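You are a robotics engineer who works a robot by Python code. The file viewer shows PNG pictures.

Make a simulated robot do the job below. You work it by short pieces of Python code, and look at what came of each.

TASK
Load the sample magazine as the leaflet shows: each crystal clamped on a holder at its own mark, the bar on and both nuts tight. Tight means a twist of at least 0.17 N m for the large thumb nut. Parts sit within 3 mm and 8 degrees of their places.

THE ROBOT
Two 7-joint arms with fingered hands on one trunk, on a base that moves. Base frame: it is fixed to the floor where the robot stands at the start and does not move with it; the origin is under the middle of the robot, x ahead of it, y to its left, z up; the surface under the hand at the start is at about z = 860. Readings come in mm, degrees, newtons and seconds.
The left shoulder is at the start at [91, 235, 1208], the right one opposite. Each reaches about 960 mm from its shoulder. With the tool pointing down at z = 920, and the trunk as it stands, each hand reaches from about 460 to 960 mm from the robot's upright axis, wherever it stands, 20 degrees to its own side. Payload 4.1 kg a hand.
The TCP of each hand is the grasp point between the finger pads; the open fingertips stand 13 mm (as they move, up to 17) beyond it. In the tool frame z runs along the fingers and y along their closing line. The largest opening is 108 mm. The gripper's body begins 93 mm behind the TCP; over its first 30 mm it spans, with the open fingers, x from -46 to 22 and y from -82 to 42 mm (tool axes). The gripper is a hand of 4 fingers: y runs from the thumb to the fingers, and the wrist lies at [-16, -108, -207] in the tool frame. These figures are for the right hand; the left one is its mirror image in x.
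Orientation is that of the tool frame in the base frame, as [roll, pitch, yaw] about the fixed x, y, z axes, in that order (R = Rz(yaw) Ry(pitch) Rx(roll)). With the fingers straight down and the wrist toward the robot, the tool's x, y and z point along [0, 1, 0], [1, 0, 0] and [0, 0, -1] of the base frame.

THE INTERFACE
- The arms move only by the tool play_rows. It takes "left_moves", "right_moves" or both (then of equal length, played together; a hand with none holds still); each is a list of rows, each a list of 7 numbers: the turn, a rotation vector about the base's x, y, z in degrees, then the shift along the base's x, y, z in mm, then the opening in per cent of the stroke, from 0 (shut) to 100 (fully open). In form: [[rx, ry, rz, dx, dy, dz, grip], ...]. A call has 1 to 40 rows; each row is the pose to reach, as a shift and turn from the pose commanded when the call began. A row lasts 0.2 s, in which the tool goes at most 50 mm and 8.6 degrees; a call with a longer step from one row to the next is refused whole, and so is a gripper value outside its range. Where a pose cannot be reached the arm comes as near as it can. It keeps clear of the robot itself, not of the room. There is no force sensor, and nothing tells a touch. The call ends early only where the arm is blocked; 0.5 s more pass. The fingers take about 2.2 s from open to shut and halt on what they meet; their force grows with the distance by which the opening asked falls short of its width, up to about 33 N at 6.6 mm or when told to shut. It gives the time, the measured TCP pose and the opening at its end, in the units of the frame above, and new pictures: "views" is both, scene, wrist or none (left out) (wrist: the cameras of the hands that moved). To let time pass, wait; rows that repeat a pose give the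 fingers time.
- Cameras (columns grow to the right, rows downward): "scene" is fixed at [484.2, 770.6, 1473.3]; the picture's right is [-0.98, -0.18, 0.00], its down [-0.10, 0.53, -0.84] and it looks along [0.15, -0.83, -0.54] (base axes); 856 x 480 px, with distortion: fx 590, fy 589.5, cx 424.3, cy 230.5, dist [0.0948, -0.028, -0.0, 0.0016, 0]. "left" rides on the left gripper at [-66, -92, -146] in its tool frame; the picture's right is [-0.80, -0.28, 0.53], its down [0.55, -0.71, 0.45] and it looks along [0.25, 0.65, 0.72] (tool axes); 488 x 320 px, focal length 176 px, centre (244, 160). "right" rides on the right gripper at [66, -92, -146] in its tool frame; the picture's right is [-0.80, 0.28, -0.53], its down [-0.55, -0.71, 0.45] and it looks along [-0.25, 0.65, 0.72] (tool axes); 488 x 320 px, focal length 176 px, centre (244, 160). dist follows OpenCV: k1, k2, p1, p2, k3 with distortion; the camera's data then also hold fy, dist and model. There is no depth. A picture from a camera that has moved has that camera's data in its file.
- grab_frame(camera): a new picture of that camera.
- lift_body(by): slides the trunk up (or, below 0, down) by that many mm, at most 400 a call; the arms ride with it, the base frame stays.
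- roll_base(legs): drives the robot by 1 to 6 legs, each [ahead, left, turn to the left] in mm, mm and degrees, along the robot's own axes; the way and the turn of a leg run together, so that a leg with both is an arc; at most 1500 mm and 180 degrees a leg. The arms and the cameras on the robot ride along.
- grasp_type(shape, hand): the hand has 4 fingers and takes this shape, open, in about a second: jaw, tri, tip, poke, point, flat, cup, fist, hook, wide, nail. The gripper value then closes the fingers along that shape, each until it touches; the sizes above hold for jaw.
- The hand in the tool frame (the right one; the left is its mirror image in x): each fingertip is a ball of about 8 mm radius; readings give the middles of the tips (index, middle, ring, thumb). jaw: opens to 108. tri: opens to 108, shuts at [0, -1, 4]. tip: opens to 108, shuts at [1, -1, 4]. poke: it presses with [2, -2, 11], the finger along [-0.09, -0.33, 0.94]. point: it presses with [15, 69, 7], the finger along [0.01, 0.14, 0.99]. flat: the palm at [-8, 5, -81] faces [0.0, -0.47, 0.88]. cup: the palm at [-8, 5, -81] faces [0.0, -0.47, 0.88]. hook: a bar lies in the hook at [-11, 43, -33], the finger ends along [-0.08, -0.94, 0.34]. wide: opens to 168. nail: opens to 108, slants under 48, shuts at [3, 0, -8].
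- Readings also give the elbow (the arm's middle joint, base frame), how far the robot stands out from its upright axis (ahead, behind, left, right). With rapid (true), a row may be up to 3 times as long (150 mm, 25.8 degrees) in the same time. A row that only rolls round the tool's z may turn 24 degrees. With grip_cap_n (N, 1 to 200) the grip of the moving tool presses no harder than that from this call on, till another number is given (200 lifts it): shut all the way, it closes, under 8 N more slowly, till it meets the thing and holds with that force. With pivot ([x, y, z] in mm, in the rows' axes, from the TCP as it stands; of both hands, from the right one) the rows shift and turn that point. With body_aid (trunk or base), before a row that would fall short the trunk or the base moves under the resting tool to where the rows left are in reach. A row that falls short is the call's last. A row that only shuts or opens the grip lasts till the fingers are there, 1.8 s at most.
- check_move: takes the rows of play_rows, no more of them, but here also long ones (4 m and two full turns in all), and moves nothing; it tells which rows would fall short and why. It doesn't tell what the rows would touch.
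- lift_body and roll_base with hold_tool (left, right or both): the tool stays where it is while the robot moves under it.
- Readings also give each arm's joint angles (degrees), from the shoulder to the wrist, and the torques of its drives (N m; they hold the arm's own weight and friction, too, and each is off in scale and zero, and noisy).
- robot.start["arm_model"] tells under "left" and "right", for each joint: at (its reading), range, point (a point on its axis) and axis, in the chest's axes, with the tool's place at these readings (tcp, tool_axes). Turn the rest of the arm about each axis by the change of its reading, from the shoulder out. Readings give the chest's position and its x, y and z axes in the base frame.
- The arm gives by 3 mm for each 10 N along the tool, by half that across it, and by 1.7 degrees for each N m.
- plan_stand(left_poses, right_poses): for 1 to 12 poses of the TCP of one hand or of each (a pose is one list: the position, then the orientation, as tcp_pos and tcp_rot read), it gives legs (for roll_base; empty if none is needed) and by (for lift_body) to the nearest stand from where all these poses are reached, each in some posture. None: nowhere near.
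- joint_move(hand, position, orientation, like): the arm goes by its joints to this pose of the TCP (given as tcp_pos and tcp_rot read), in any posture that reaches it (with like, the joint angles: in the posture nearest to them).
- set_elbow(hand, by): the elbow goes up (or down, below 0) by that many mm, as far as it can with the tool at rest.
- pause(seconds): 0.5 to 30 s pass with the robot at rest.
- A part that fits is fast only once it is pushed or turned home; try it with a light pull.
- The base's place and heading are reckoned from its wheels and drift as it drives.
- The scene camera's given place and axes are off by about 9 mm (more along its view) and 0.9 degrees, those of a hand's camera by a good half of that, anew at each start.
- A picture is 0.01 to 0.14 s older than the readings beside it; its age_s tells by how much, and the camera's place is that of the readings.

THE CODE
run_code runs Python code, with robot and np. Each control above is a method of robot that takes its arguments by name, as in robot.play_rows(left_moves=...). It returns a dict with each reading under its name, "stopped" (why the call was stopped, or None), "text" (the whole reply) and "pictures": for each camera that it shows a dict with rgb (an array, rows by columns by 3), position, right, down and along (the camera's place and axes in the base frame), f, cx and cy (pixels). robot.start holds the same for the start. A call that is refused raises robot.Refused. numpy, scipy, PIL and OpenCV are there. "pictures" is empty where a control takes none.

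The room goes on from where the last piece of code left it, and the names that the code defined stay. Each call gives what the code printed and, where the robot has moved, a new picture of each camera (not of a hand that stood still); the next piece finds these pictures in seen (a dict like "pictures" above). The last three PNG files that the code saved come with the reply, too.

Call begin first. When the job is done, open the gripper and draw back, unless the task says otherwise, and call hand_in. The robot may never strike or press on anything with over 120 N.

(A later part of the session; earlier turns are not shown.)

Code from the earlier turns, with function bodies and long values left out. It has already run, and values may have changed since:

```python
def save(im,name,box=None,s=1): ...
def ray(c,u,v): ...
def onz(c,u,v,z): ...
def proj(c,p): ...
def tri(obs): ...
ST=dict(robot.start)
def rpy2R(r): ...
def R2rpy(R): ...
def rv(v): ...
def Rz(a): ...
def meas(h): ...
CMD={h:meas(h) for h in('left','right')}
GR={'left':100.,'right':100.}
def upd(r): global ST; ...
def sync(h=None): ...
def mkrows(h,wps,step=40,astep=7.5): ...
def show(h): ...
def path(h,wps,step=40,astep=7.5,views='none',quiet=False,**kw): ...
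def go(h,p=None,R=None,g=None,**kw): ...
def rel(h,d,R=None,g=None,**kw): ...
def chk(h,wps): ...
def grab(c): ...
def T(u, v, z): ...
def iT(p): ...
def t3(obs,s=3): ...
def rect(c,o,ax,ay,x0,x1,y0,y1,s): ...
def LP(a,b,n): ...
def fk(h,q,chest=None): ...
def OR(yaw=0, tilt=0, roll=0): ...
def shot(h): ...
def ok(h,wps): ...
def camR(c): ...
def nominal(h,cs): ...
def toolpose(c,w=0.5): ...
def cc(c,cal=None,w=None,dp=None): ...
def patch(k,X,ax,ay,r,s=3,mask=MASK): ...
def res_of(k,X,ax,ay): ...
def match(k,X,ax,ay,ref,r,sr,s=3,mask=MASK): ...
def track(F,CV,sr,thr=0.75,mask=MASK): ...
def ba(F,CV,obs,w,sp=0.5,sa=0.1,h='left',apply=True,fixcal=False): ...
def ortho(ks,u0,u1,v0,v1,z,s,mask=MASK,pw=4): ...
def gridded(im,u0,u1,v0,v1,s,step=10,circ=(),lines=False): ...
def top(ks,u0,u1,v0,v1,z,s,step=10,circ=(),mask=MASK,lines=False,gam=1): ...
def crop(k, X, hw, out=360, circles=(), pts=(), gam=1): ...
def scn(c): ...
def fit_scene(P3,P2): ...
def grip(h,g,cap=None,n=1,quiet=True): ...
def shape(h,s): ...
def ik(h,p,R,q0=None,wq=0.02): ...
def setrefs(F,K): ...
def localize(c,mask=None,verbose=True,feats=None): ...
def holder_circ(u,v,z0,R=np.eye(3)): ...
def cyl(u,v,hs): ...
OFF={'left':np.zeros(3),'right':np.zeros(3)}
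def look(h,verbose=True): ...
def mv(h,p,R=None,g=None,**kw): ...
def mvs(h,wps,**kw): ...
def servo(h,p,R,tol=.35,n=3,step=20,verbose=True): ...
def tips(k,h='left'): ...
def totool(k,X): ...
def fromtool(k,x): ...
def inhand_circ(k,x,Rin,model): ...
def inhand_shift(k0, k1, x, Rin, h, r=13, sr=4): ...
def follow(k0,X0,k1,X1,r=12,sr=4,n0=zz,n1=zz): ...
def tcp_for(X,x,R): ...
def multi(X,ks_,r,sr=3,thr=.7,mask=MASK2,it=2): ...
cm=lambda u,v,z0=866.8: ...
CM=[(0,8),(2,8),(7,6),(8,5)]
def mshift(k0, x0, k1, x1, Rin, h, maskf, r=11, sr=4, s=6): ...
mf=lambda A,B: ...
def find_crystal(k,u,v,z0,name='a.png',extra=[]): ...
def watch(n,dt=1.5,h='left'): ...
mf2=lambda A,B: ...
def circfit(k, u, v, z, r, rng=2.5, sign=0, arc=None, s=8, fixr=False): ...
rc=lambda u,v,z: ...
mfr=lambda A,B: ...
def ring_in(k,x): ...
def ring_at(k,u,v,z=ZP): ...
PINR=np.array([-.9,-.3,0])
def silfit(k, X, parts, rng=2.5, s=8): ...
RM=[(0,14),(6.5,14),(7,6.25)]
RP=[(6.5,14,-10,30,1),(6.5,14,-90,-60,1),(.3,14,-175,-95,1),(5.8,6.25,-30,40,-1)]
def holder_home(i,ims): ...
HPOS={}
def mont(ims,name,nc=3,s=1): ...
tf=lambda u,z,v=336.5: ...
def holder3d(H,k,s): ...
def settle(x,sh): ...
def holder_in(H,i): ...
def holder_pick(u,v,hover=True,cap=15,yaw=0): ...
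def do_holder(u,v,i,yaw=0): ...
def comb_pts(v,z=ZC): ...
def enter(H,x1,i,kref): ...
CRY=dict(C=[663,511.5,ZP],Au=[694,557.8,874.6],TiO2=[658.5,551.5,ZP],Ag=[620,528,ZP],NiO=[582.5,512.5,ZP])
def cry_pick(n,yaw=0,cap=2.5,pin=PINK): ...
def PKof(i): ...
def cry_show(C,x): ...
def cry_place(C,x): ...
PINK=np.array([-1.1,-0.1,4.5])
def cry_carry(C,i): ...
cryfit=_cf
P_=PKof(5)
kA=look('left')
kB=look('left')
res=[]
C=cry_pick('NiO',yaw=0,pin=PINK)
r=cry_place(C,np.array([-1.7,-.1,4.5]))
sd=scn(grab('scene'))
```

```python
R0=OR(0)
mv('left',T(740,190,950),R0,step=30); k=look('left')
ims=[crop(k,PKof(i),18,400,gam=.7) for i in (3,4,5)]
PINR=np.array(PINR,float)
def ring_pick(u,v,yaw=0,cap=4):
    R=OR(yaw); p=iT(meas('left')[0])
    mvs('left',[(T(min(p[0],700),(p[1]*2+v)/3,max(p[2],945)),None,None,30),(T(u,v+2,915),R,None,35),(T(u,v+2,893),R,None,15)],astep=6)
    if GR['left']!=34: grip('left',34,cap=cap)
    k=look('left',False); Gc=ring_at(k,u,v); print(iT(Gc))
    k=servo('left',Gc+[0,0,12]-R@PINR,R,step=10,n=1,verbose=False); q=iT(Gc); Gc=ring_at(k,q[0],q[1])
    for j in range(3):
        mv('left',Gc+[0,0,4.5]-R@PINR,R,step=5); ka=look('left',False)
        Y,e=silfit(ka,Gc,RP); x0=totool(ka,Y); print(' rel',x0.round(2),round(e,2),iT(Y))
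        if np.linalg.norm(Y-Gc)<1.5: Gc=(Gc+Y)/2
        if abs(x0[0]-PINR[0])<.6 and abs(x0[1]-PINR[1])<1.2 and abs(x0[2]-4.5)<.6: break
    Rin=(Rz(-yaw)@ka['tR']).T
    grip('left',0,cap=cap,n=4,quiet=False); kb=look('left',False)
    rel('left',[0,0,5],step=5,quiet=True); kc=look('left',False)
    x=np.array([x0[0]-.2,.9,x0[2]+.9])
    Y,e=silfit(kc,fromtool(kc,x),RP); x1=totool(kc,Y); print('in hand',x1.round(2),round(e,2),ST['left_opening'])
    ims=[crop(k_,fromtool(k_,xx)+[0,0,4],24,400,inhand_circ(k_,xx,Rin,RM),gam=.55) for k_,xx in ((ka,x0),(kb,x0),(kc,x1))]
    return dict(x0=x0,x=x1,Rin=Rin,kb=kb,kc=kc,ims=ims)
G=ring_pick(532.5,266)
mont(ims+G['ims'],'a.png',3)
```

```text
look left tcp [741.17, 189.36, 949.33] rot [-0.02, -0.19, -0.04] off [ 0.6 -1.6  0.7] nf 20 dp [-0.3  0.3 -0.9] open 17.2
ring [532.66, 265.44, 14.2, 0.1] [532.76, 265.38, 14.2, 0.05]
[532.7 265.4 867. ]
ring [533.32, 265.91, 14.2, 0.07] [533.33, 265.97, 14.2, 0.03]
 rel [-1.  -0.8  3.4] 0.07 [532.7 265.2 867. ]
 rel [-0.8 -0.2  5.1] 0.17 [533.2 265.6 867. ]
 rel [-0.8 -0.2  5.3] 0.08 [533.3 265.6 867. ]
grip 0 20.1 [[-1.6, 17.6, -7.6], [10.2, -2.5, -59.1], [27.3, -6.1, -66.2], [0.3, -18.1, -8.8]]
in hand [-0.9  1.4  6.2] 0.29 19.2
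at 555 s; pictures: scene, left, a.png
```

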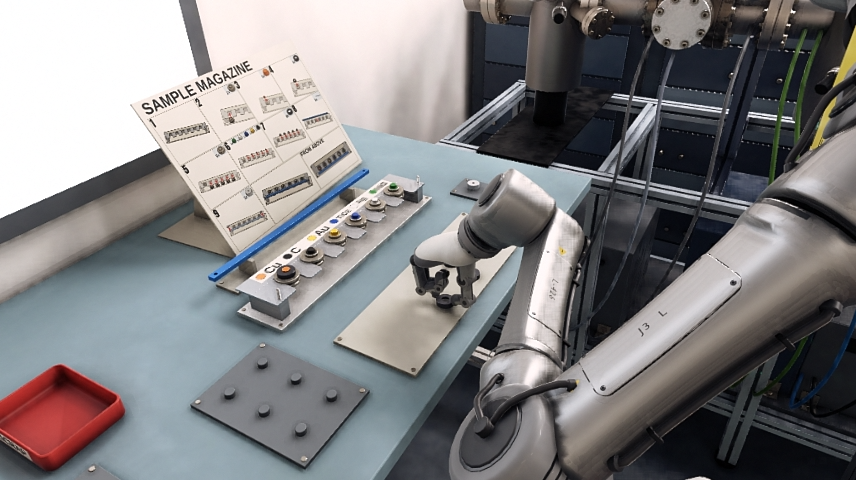

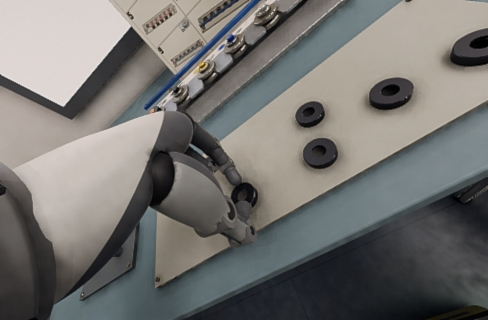

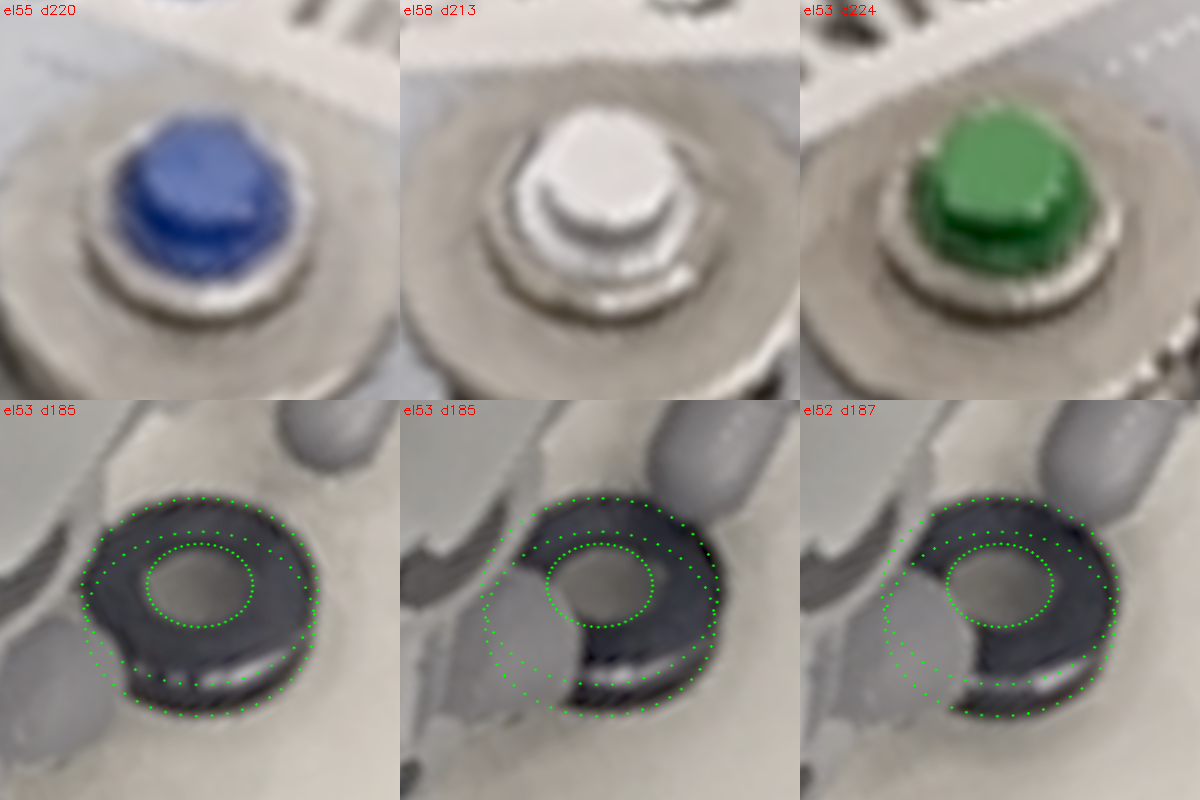

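```python
def ring_carry(G,i):
    p=iT(meas('left')[0]); Rc=G['Rin'].T; x=G['x']; P_=PKof(i); q=iT(P_)
    mvs('left',[(T(p[0],p[1],p[2]+20),None,None,10),(T(680,(p[1]+2*q[1])/3,930),Rc,None,28),(T(q[0]-20,q[1],937),Rc,None,25),(tcp_for(P_+[0,0,10],x,Rc),Rc,None,12)],astep=5)
    k=look('left',False); s=scn(grab('scene'))
    Y,e=silfit(k,fromtool(k,x),RP); x1=totool(k,Y); print('in hand',x1.round(2),round(e,2),ST['left_opening'],'err',iT(Y-P_))
    G.update(k=k,s=s,i=i,x1=x1)
    mont([crop(k,fromtool(k,x)+[0,0,2],24,480,inhand_circ(k,x,G['Rin'],RM),gam=.55),crop(k,fromtool(k,x)+[0,0,2],24,480,gam=.55),crop(s,P_+[0,0,8],26,480,inhand_circ(k,x,G['Rin'],RM)[:2],gam=.7)],'a.png',3)
G['x']=np.array([-1.1,1.1,5.7])
ring_carry(G,1)
```

```text
in hand [-0.5  1.3  5.7] 0.28 18.6 err [1.  0.6 9.8]
at 558 s; pictures: scene, left, a.png
```

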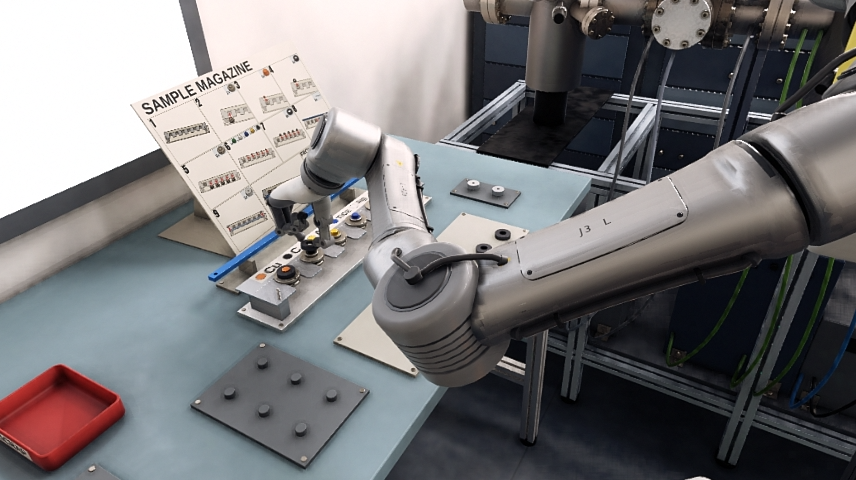

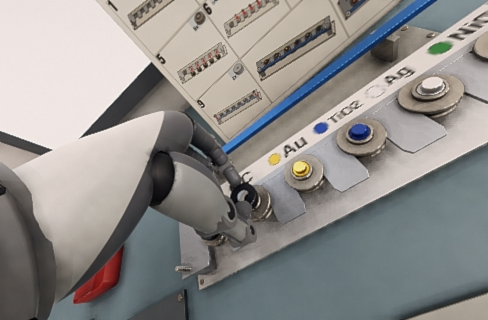

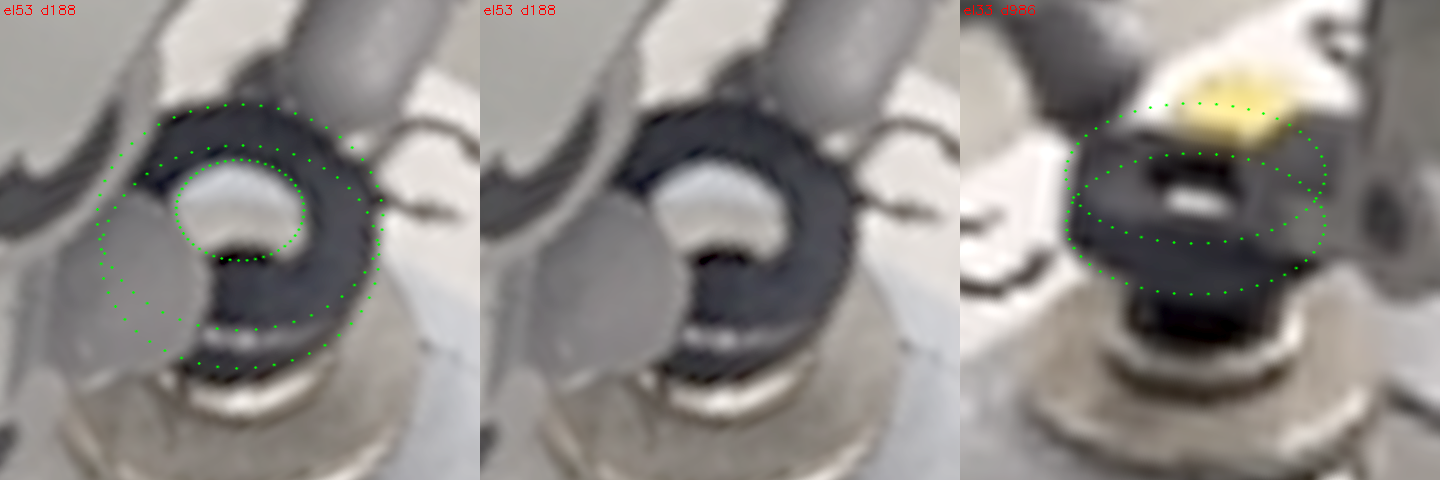

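```python
def ring_lower(G,hs=(4,-1.5)):
    P_=PKof(G['i']); Rc=G['Rin'].T; x=G['x']; ims=[]; ims2=[]
    for h in hs:
        mv('left',tcp_for(P_+[0,0,h],x,Rc),Rc,step=4); k=look('left',False); s=scn(grab('scene'))
        Y,e=silfit(k,fromtool(k,x),RP); print('h',h,'nom err',iT(fromtool(k,x)-P_).round(2),'fit',iT(Y-P_).round(2),round(e,2),ST['left_opening'])
        ims+=[crop(k,P_+[0,0,2],24,480,inhand_circ(k,x,G['Rin'],RM),gam=.55)]; ims2+=[crop(s,P_+[0,0,2],26,480,gam=.7)]
    mont(ims+ims2,'a.png',len(hs))
G['x']=np.array([-.9,.9,5.7])
ring_lower(G,(5,2,-1.5))
```

```text
h 5 nom err [-0.6  0.6  4.7] fit [-0.5  1.   4.7] 0.2 18.6
h 2 nom err [0.1 0.3 2.2] fit [0.2 0.7 2.2] 0.25 18.6
h -1.5 nom err [-0.3 -0.5 -1.3] fit [-0.6 -0.9 -1.3] 0.4 18.6
at 560 s; pictures: scene, left, a.png
```

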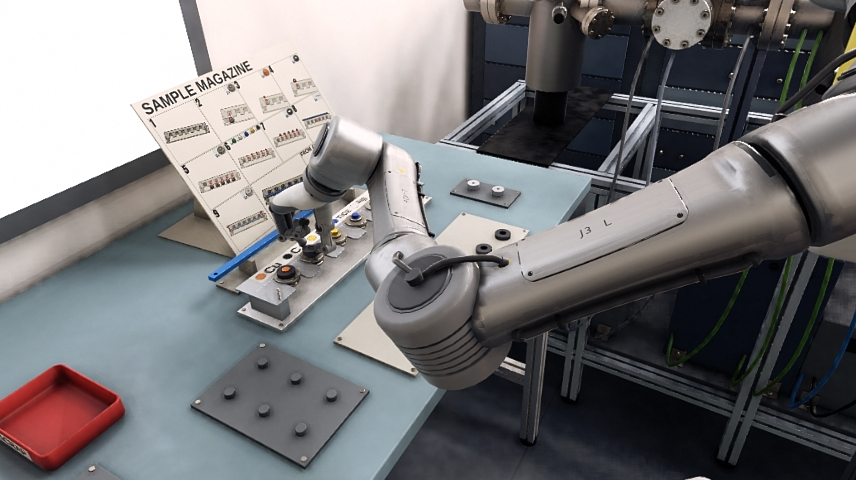

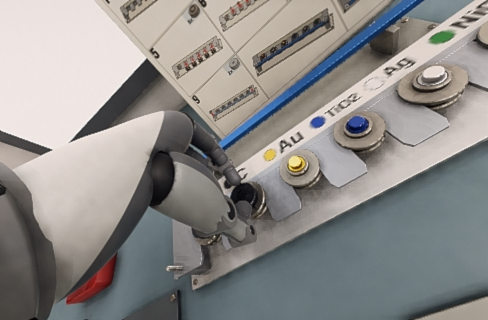

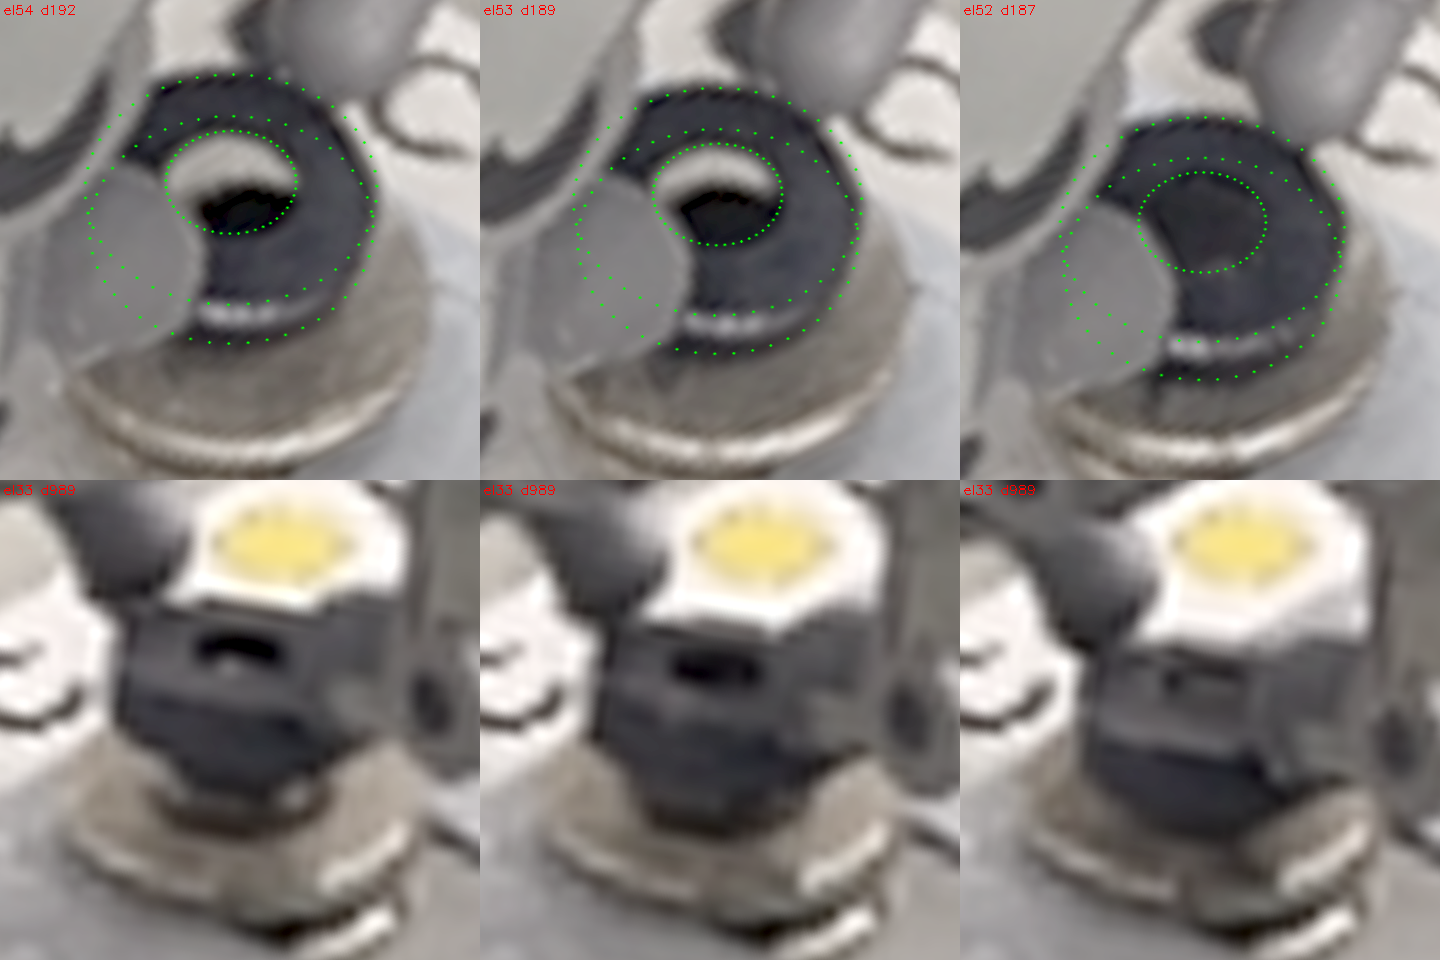

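```python
def ring_push(G,steps):
    P_=PKof(G['i']); x=G['x']; ims=[]; ims2=[]
    for d in steps:
        rel('left',d if np.ndim(d) else [0,0,-d],step=3,quiet=True); k=look('left',False); s=scn(grab('scene'))
        print('cmd z',round(CMD['left'][0][2],2),'tcp',iT(k['tp']).round(2),'base',iT(fromtool(k,x)-P_).round(2),'off',iT(OFF['left']),ST['left_opening'])
        ims+=[crop(k,P_+[0,0,0],24,360,[(P_+[0,0,-4.5+h],r) for h,r in RM],gam=.55)]; ims2+=[crop(s,P_+[0,0,0],26,360,gam=.7)]
    mont(ims+ims2,'a.png',len(steps))
print(iT(OFF['left']))
ring_push(G,[T(.2,.4,-1.5),1.5,1.5,1.5])
```

```text
[ 0.6 -1.4  1.3]
cmd z 916.87 tcp [764.5 301.6 918.6] base [ 0.4 -0.3 -2.4] off [ 1.1 -1.6  1.8] 18.6
cmd z 915.37 tcp [763.9 302.2 916.6] base [-0.2  0.3 -4.4] off [ 0.5 -1.   1.2] 19.0
cmd z 913.87 tcp [764.1 302.3 915.6] base [ 0.   0.4 -5.3] off [ 0.7 -0.9  1.8] 19.2
cmd z 912.37 tcp [764.2 302.4 915.5] base [ 0.1  0.5 -5.5] off [ 0.8 -0.8  3.1] 19.3
at 562 s; pictures: scene, left, a.png
```

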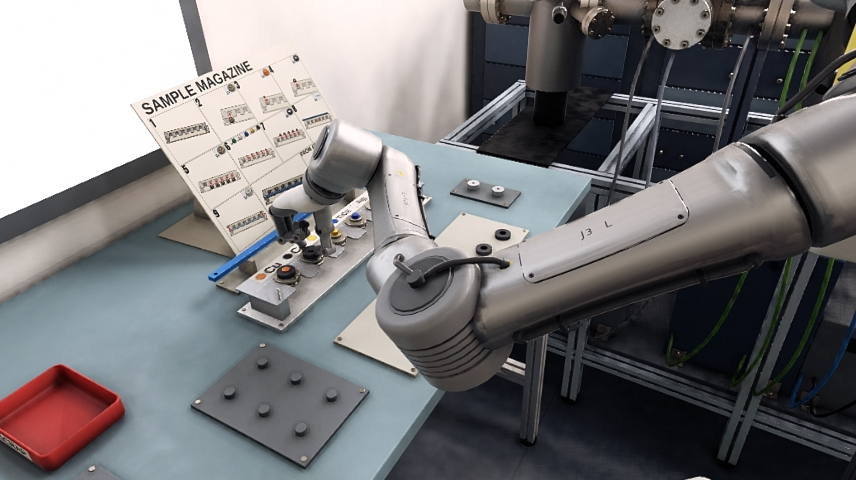

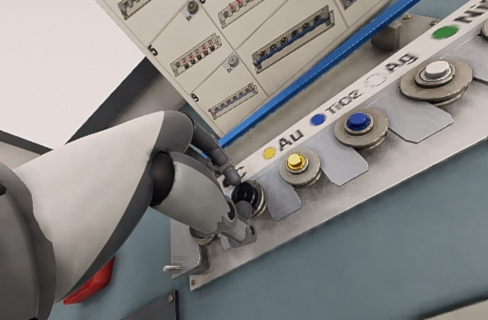

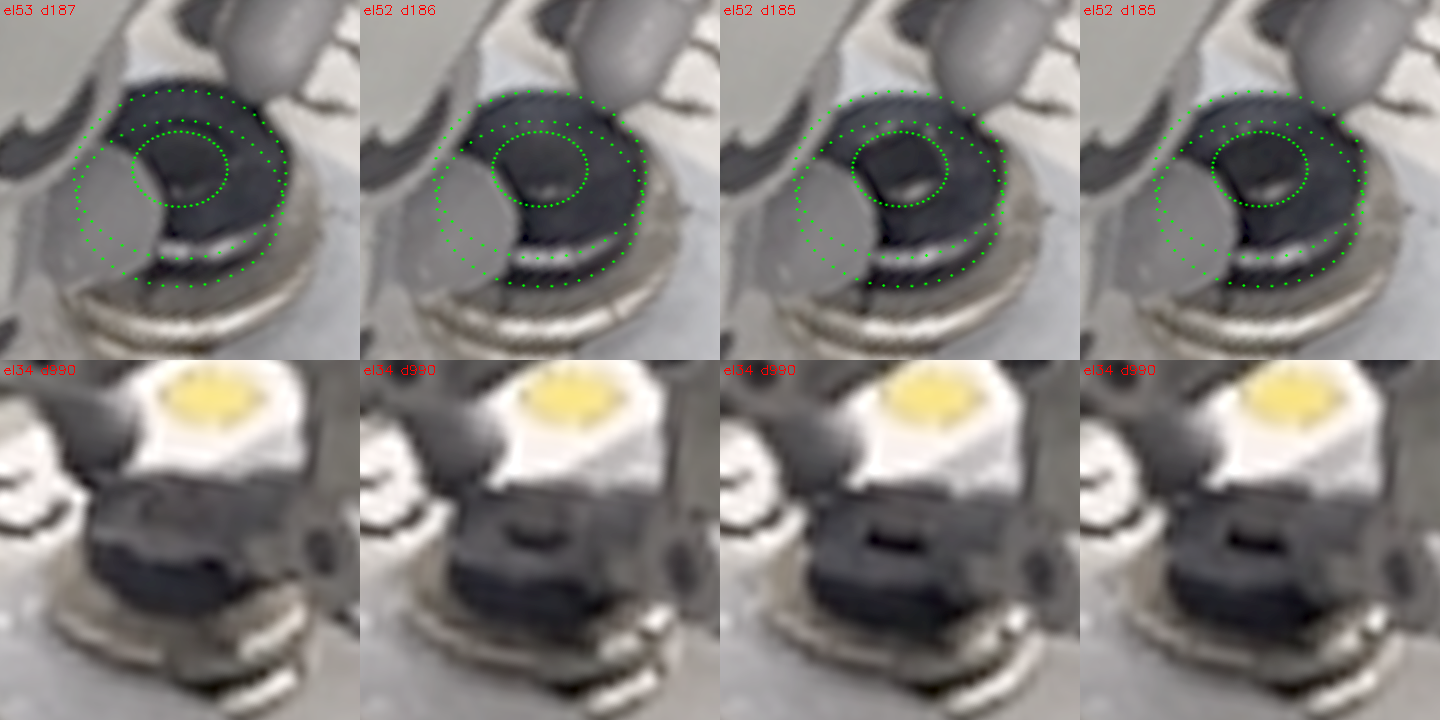

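```python
def ring_finish(G,extra=2,ups=(4,2,2)):
    P_=PKof(G['i']); x=G['x']; ims=[]; ims2=[]; mod=[(P_+[0,0,-4.5+h],r) for h,r in RM]
    def ob():
        k=look('left',False); s=scn(grab('scene'))
        print('cmd z',round(CMD['left'][0][2],2),'tcp',iT(k['tp']).round(2),'off',iT(OFF['left']),ST['left_opening'])
        ims.append(crop(k,P_,24,300,mod,gam=.55)); ims2.append(crop(s,P_,26,300,gam=.7))
    if extra: rel('left',[0,0,-extra],step=3,quiet=True); ob()
    for d in ups:
        rel('left',[0,0,d],step=4,quiet=True); ob()
    G['fi']=(ims,ims2); mont(ims+ims2,'a.png',len(ims))
ring_finish(G,2,(4,2))
```

```text
cmd z 910.37 tcp [764.3 302.4 914.9] off [ 0.9 -0.7  4.5] 21.4
cmd z 914.37 tcp [764.2 302.3 915.3] off [ 0.8 -0.9  0.9] 20.7
cmd z 916.37 tcp [763.7 301.8 915.9] off [ 0.3 -1.4 -0.5] 20.5
at 564 s; pictures: scene, a.png
```

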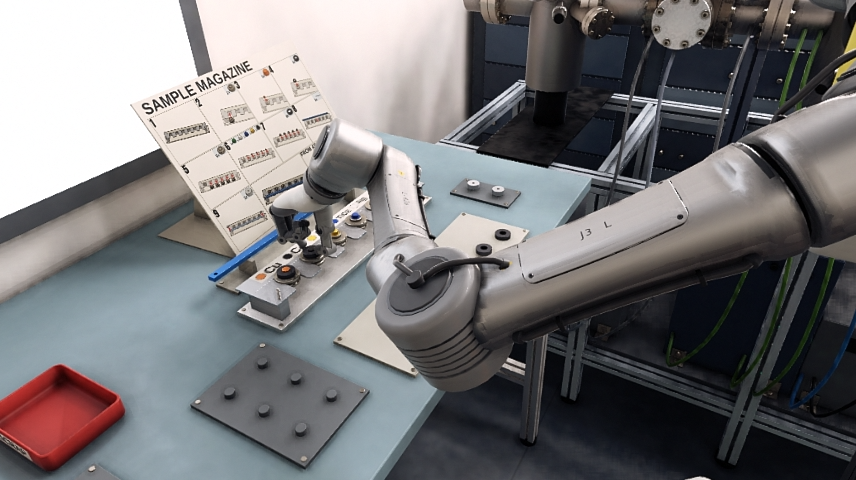

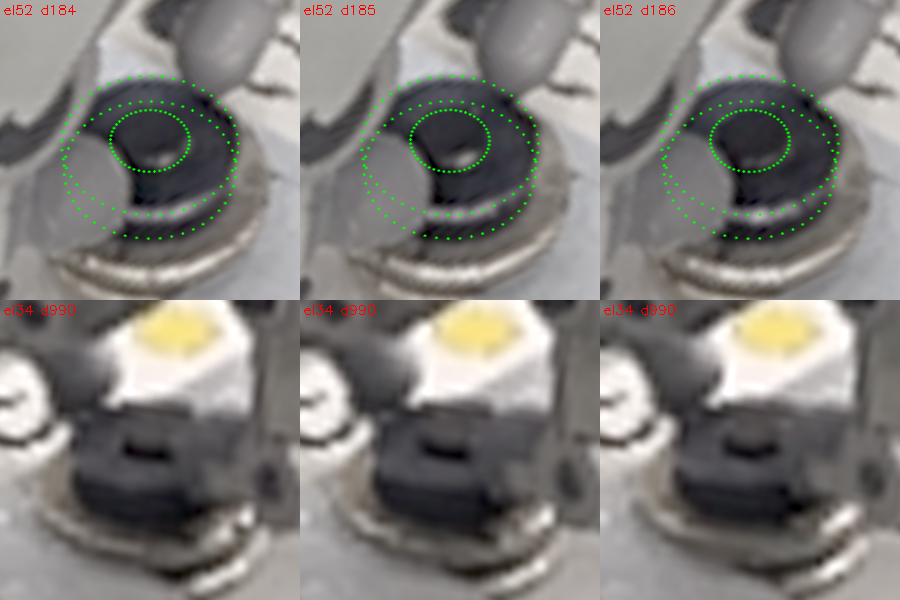

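```python
def ring_release(G,back=1.8):
    if back: rel('left',[0,0,-back],step=3,quiet=True)
    grip('left',34,cap=4); P_=PKof(G['i']); q=iT(P_); Rc=G['Rin'].T
    mvs('left',[(T(q[0],q[1]+1,932),Rc,None,6),(T(q[0]+1,q[1]+12,948),Rc,None,10)]); k=look('left',False); s=scn(grab('scene'))
    mod=[(P_+[0,0,-4.5+h],r) for h,r in RM]
    return [crop(k,P_,26,400,mod,gam=.55),crop(k,P_,26,400,gam=.55),crop(s,P_,26,400,gam=.7)]
ims=ring_release(G)
def ring_pick(u,v,yaw=0,cap=4,h=4.2):
    R=OR(yaw); p=iT(meas('left')[0])
    mvs('left',[(T(min(p[0],700),(p[1]*2+v)/3,max(p[2],945)),None,None,30),(T(u,v+2,915),R,None,35),(T(u,v+2,893),R,None,15)],astep=6)
    if GR['left']!=34: grip('left',34,cap=cap)
    k=look('left',False); Gc=ring_at(k,u,v); print(iT(Gc))
    k=servo('left',Gc+[0,0,12]-R@PINR,R,step=10,n=1,verbose=False); q=iT(Gc); Gc=ring_at(k,q[0],q[1])
    for j in range(4):
        mv('left',Gc+[0,0,h]-R@PINR,R,step=5); ka=look('left',False)
        Y,e=silfit(ka,Gc,RP); x0=totool(ka,Y); print(' rel',x0.round(2),round(e,2),iT(Y))
        if np.linalg.norm(Y-Gc)<1.5: Gc=(Gc+Y)/2
        if abs(x0[0]-PINR[0])<.6 and abs(x0[1]-PINR[1])<1.2 and -1.2<x0[2]-h<.5: break
    Rin=(Rz(-yaw)@ka['tR']).T
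    grip('left',0,cap=cap,n=4,quiet=False); kb=look('left',False)
    rel('left',[0,0,5],step=5,quiet=True); kc=look('left',False)
    x=np.array([x0[0]-.2,.9,x0[2]+.5])
    Y,e=silfit(kc,fromtool(kc,x),RP); x1=totool(kc,Y); print('in hand',x1.round(2),round(e,2),ST['left_opening'])
    ims=[crop(k_,fromtool(k_,xx)+[0,0,4],24,400,inhand_circ(k_,xx,Rin,RM),gam=.55) for k_,xx in ((ka,x0),(kb,x0),(kc,x1))]
    return dict(x0=x0,x=x1,Rin=Rin,kb=kb,kc=kc,ims=ims)
G=ring_pick(577,163,yaw=10)
mont(ims+G['ims'],'a.png',3)
```

```text
ring [577.15, 161.95, 14.2, 0.08] [577.26, 161.95, 14.2, 0.03]
[577.2 161.9 867. ]
ring [577.14, 161.92, 14.2, 0.06] [577.22, 161.89, 14.2, 0.07]
 rel [-0.5 -0.3  4.5] 0.16 [577.5 162.3 867. ]
grip 0 20.3 [[-2.7, 17.8, -7.8], [8.7, -4.2, -58.5], [26.9, -6.5, -67.2], [0.4, -19.1, -8.5]]
in hand [-0.9  0.7  5. ] 0.17 19.8
at 574 s; pictures: scene, left, a.png
```

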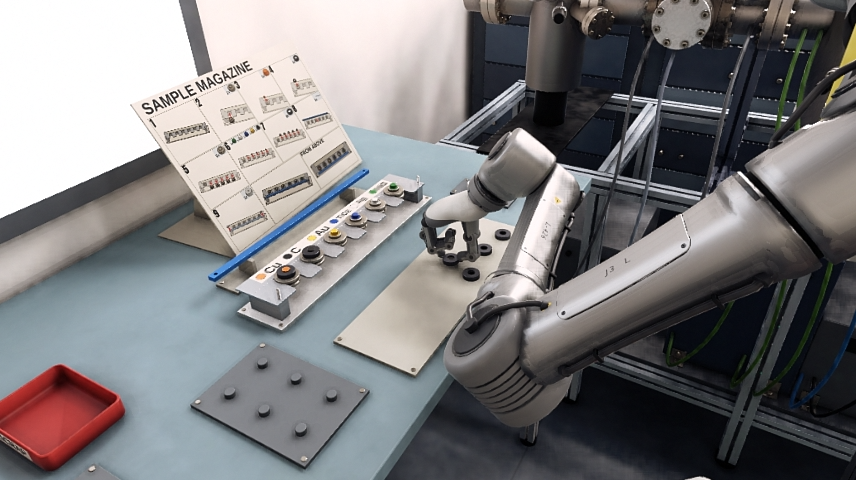

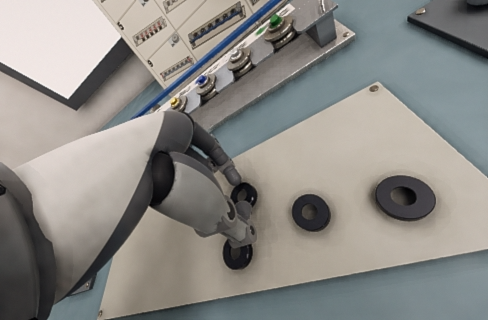

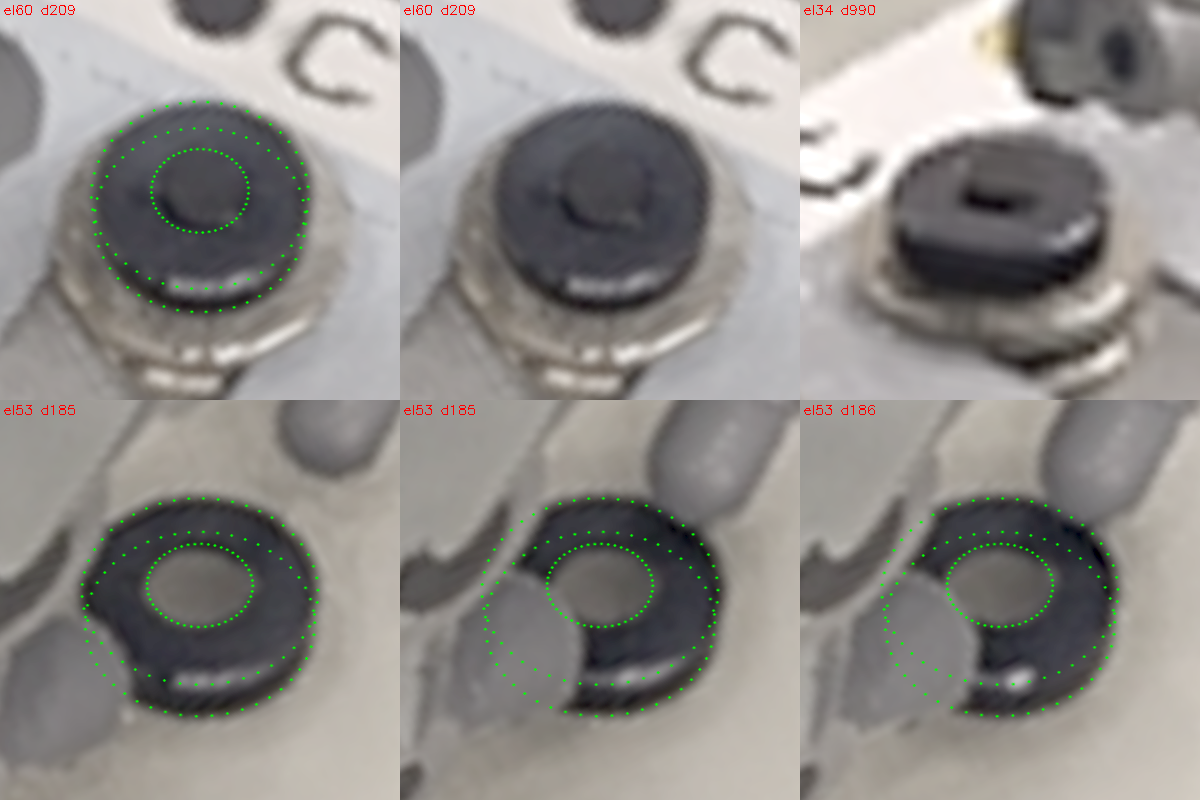

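```python
ring_carry(G,2)
```

```text
in hand [-0.5  1.   5. ] 0.19 19.5 err [ 0.6  0.3 11. ]
at 577 s; pictures: scene, left, a.png
```

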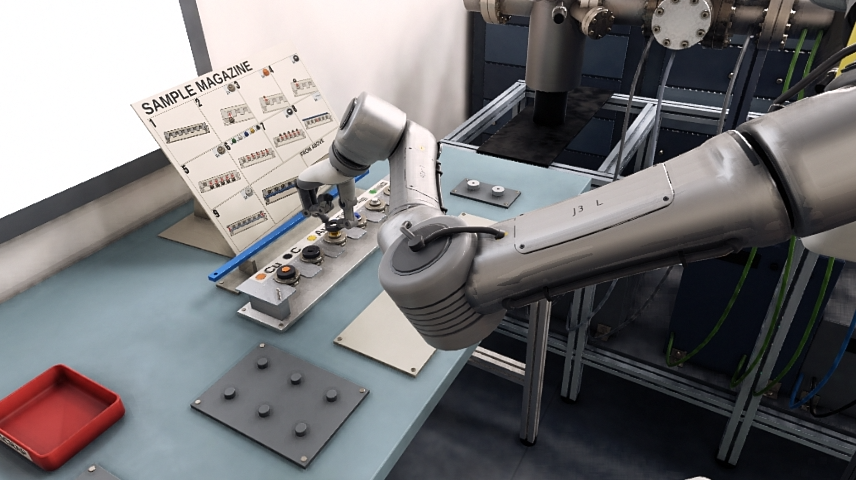

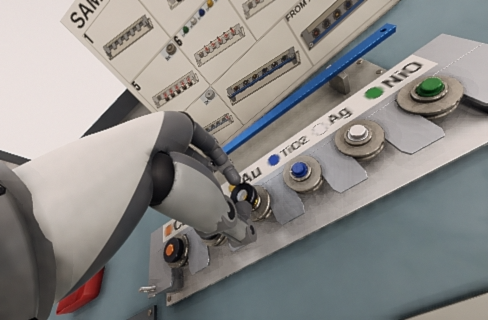

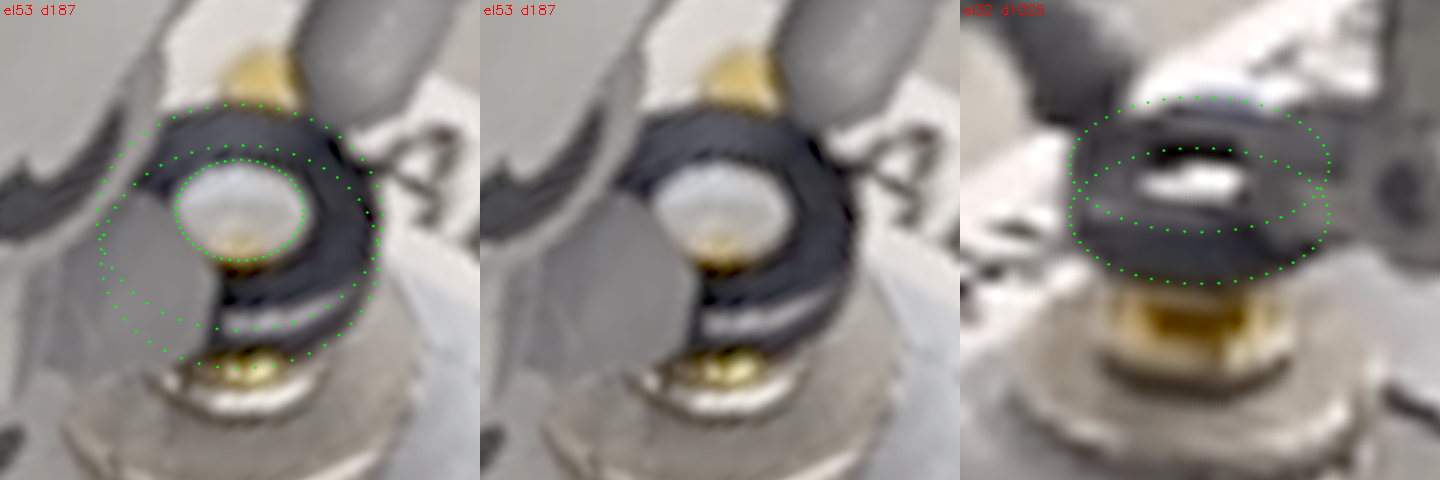

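```python
def ring_seat(G):
    P_=PKof(G['i']); Rc=G['Rin'].T; x=G['x']; ims=[]; ims2=[]; mod=[(P_+[0,0,-4.5+h],r) for h,r in RM]
    def ob(tag,pic=True):
        k=look('left',False); e=iT(fromtool(k,x)-P_)
        print(tag,'cmd z',round(CMD['left'][0][2],2),'tcp z',round(k['tp'][2],2),'base',e.round(2),'off',iT(OFF['left']),ST['left_opening'])
        if pic:
            s=scn(grab('scene')); ims.append(crop(k,P_,24,300,mod,gam=.55)); ims2.append(crop(s,P_,26,300,gam=.7))
        return e
    offs=[]
    for h in (5,2):
        mv('left',tcp_for(P_+[0,0,h],x,Rc),Rc,step=4); e=ob(h,h==2); offs.append(OFF['left'].copy())
    if np.hypot(e[0],e[1])>.7:
        mv('left',tcp_for(P_+[0,0,1.5],x,Rc),Rc,step=4); e=ob(1.5,False); offs.append(OFF['left'].copy())
    o0=np.mean(offs,0); G['o0']=o0
    mv('left',tcp_for(P_+[0,0,-1.5],x,Rc),Rc,step=4); e=ob(-1.5)
    for j in range(6):
        over=OFF['left'][2]-o0[2]
        if over>2.9 or (over>1.6 and e[2]>-3): break
        rel('left',[0,0,-(2 if over<1.2 else 3.4-over)],step=3,quiet=True); e=ob('push',False)
    e=ob('end'); over=OFF['left'][2]-o0[2]; G['seated']=e[2]<-4.2 and over>2.5
    if G['seated']:
        rel('left',[0,0,over+1],step=5,quiet=True); ob('up',False)
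        rel('left',[0,0,1.8],step=5,quiet=True); ob('pull'); G['held']=o0[2]-OFF['left'][2]; print('held back',G['held'])
    G['fi']=(ims,ims2); mont(ims+ims2,'a.png',len(ims))
G['x']=np.array([-.9,.7,5.0])
ring_seat(G)
```

```text
5 cmd z 923.71 tcp z 924.34 base [-0.2  0.2  4. ] off [ 0.7 -1.5  0.6] 19.5
2 cmd z 921.68 tcp z 922.52 base [0.2 0.  2.2] off [ 0.9 -1.5  0.8] 19.5
-1.5 cmd z 917.95 tcp z 918.01 base [-0.1 -0.3 -2.3] off [ 0.8 -1.8  0.1] 19.5
push cmd z 915.95 tcp z 917.3 base [-0.6 -0.  -3. ] off [ 0.3 -1.5  1.3] 19.8
push cmd z 913.95 tcp z 915.45 base [-0.1  0.1 -4.8] off [ 0.8 -1.3  1.5] 19.6
push cmd z 911.95 tcp z 915.21 base [-0.1  0.1 -5.1] off [ 0.8 -1.4  3.3] 20.0
push cmd z 911.08 tcp z 914.59 base [ 0.   0.1 -5.7] off [ 0.9 -1.4  3.5] 21.7
push cmd z 910.45 tcp z 914.63 base [-0.   0.1 -5.7] off [ 0.9 -1.4  4.2] 21.4
end cmd z 910.45 tcp z 914.63 base [-0.   0.1 -5.7] off [ 0.9 -1.4  4.2] 21.4
up cmd z 914.89 tcp z 915.22 base [-0.3  0.1 -5.1] off [ 0.6 -1.4  0.3] 20.1
pull cmd z 916.69 tcp z 916.26 base [-0.1 -0.  -4. ] off [ 0.8 -1.5 -0.4] 19.3
held back 1.1704708798235401
at 582 s; pictures: scene, left, a.png
```

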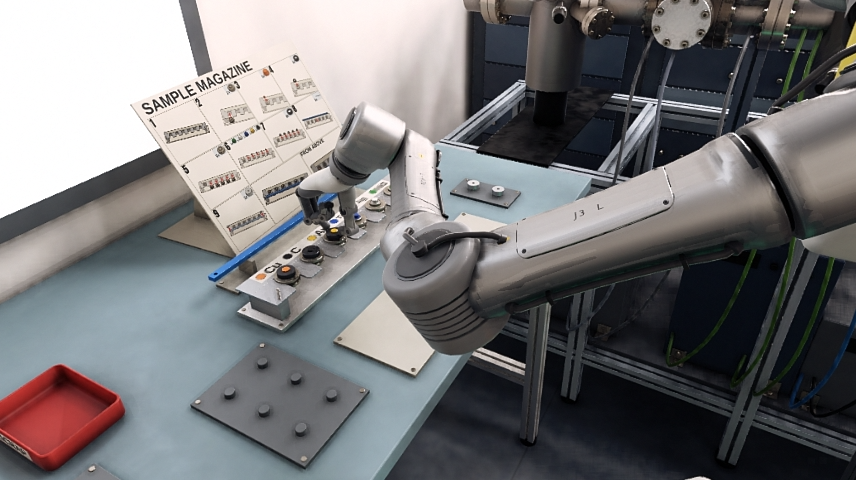

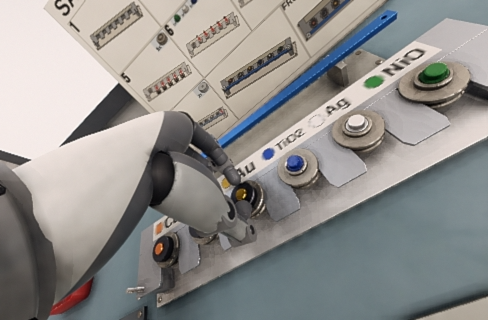

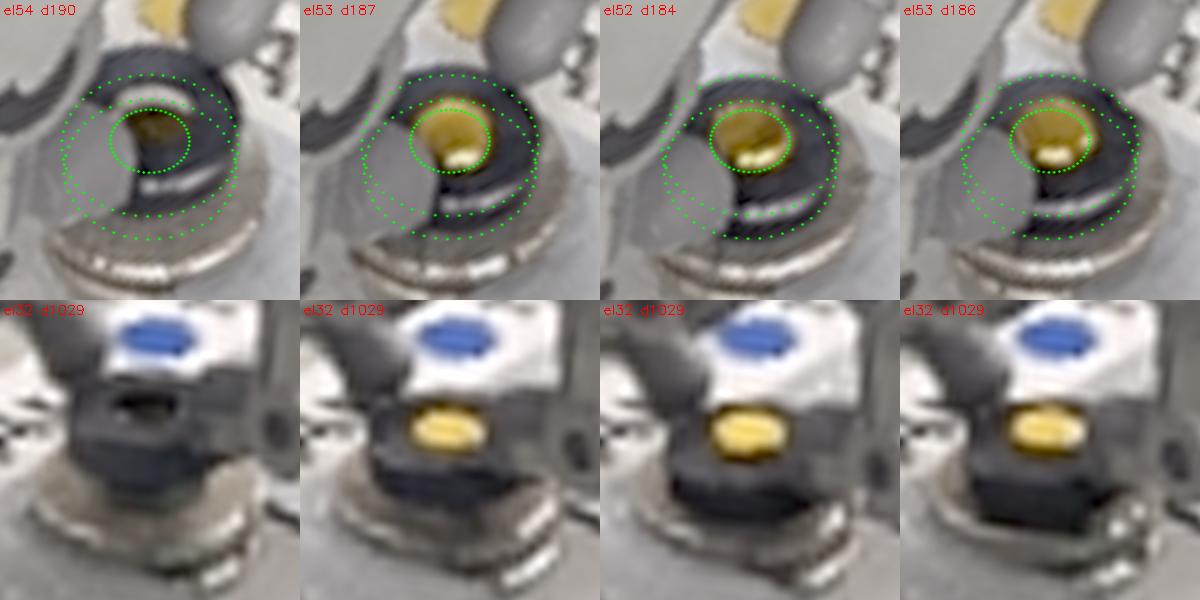

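```python
ims=ring_release(G,back=2.0)
G=ring_pick(531,180.5,yaw=0)
mont(ims+G['ims'],'a.png',3)
```

```text
ring [531.0, 179.72, 14.2, 0.06] [531.16, 179.72, 14.2, 0.06]
[531.1 179.7 867. ]
ring [530.98, 179.74, 14.2, 0.09] [530.99, 179.73, 14.2, 0.06]
 rel [-0.2  0.1  4.5] 0.16 [531.  179.7 867. ]
 rel [-1.1 -0.2  4.5] 0.07 [531.  179.8 867. ]
grip 0 20.6 [[-1.8, 17.5, -8.4], [8.8, -4.6, -59.5], [26.9, -6.2, -66.9], [-0.1, -18.9, -8.6]]
in hand [-1.3  0.5  5. ] 0.18 20.0
at 593 s; pictures: scene, left, a.png
```

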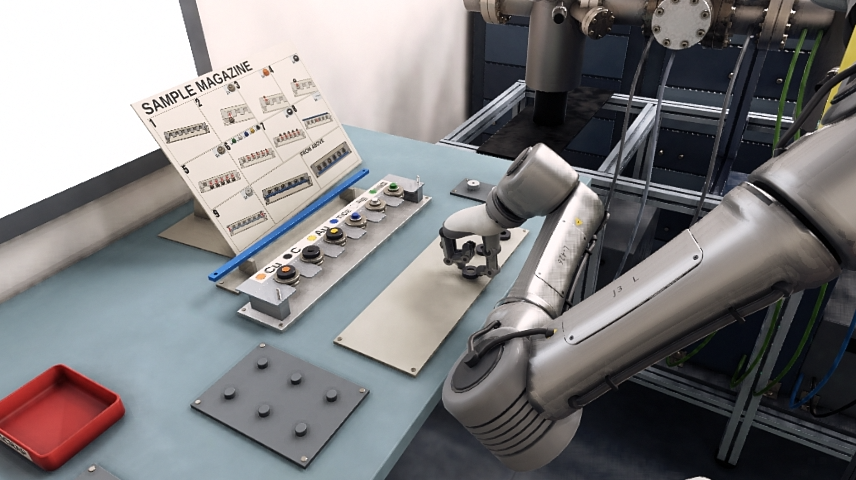

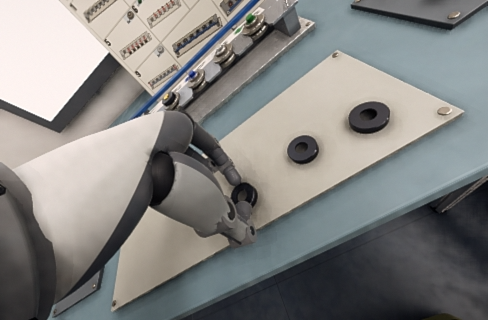

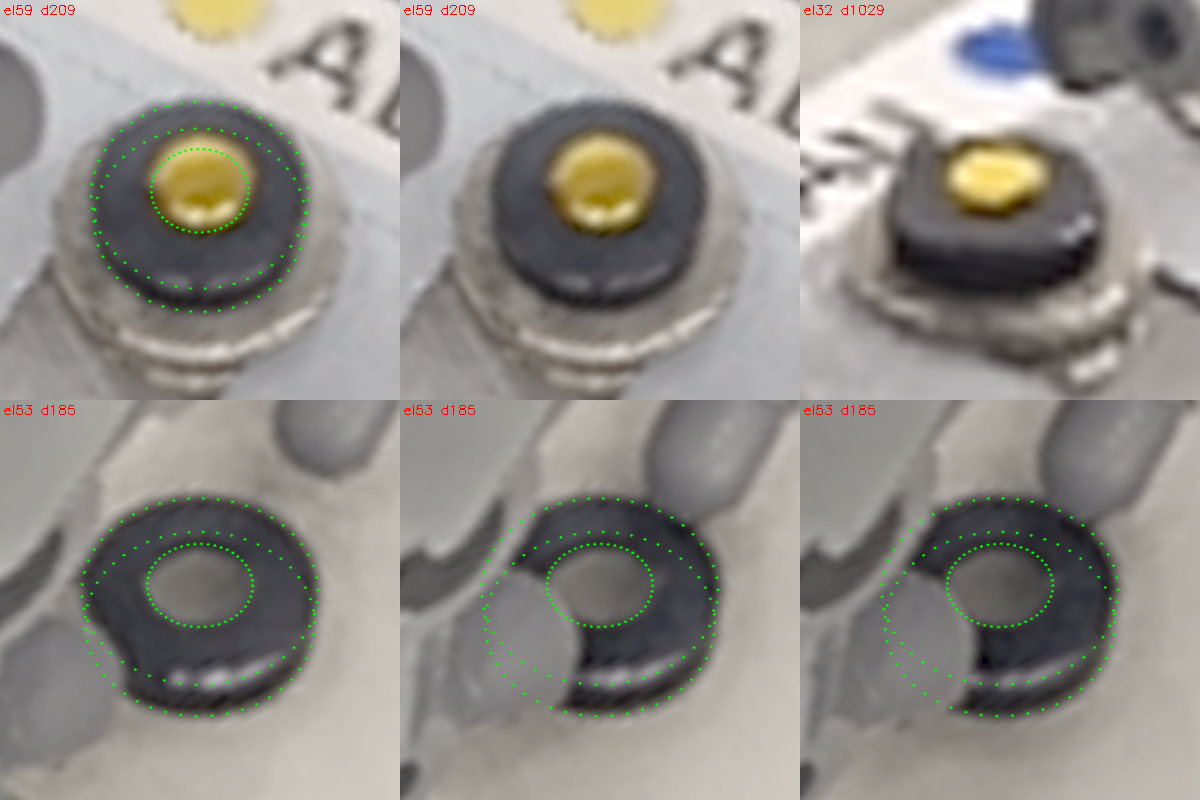

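```python
ring_carry(G,3)
```

```text
in hand [-1.   1.1  5. ] 0.27 21.0 err [1.5 0.1 9.3]
at 596 s; pictures: scene, left, a.png
```

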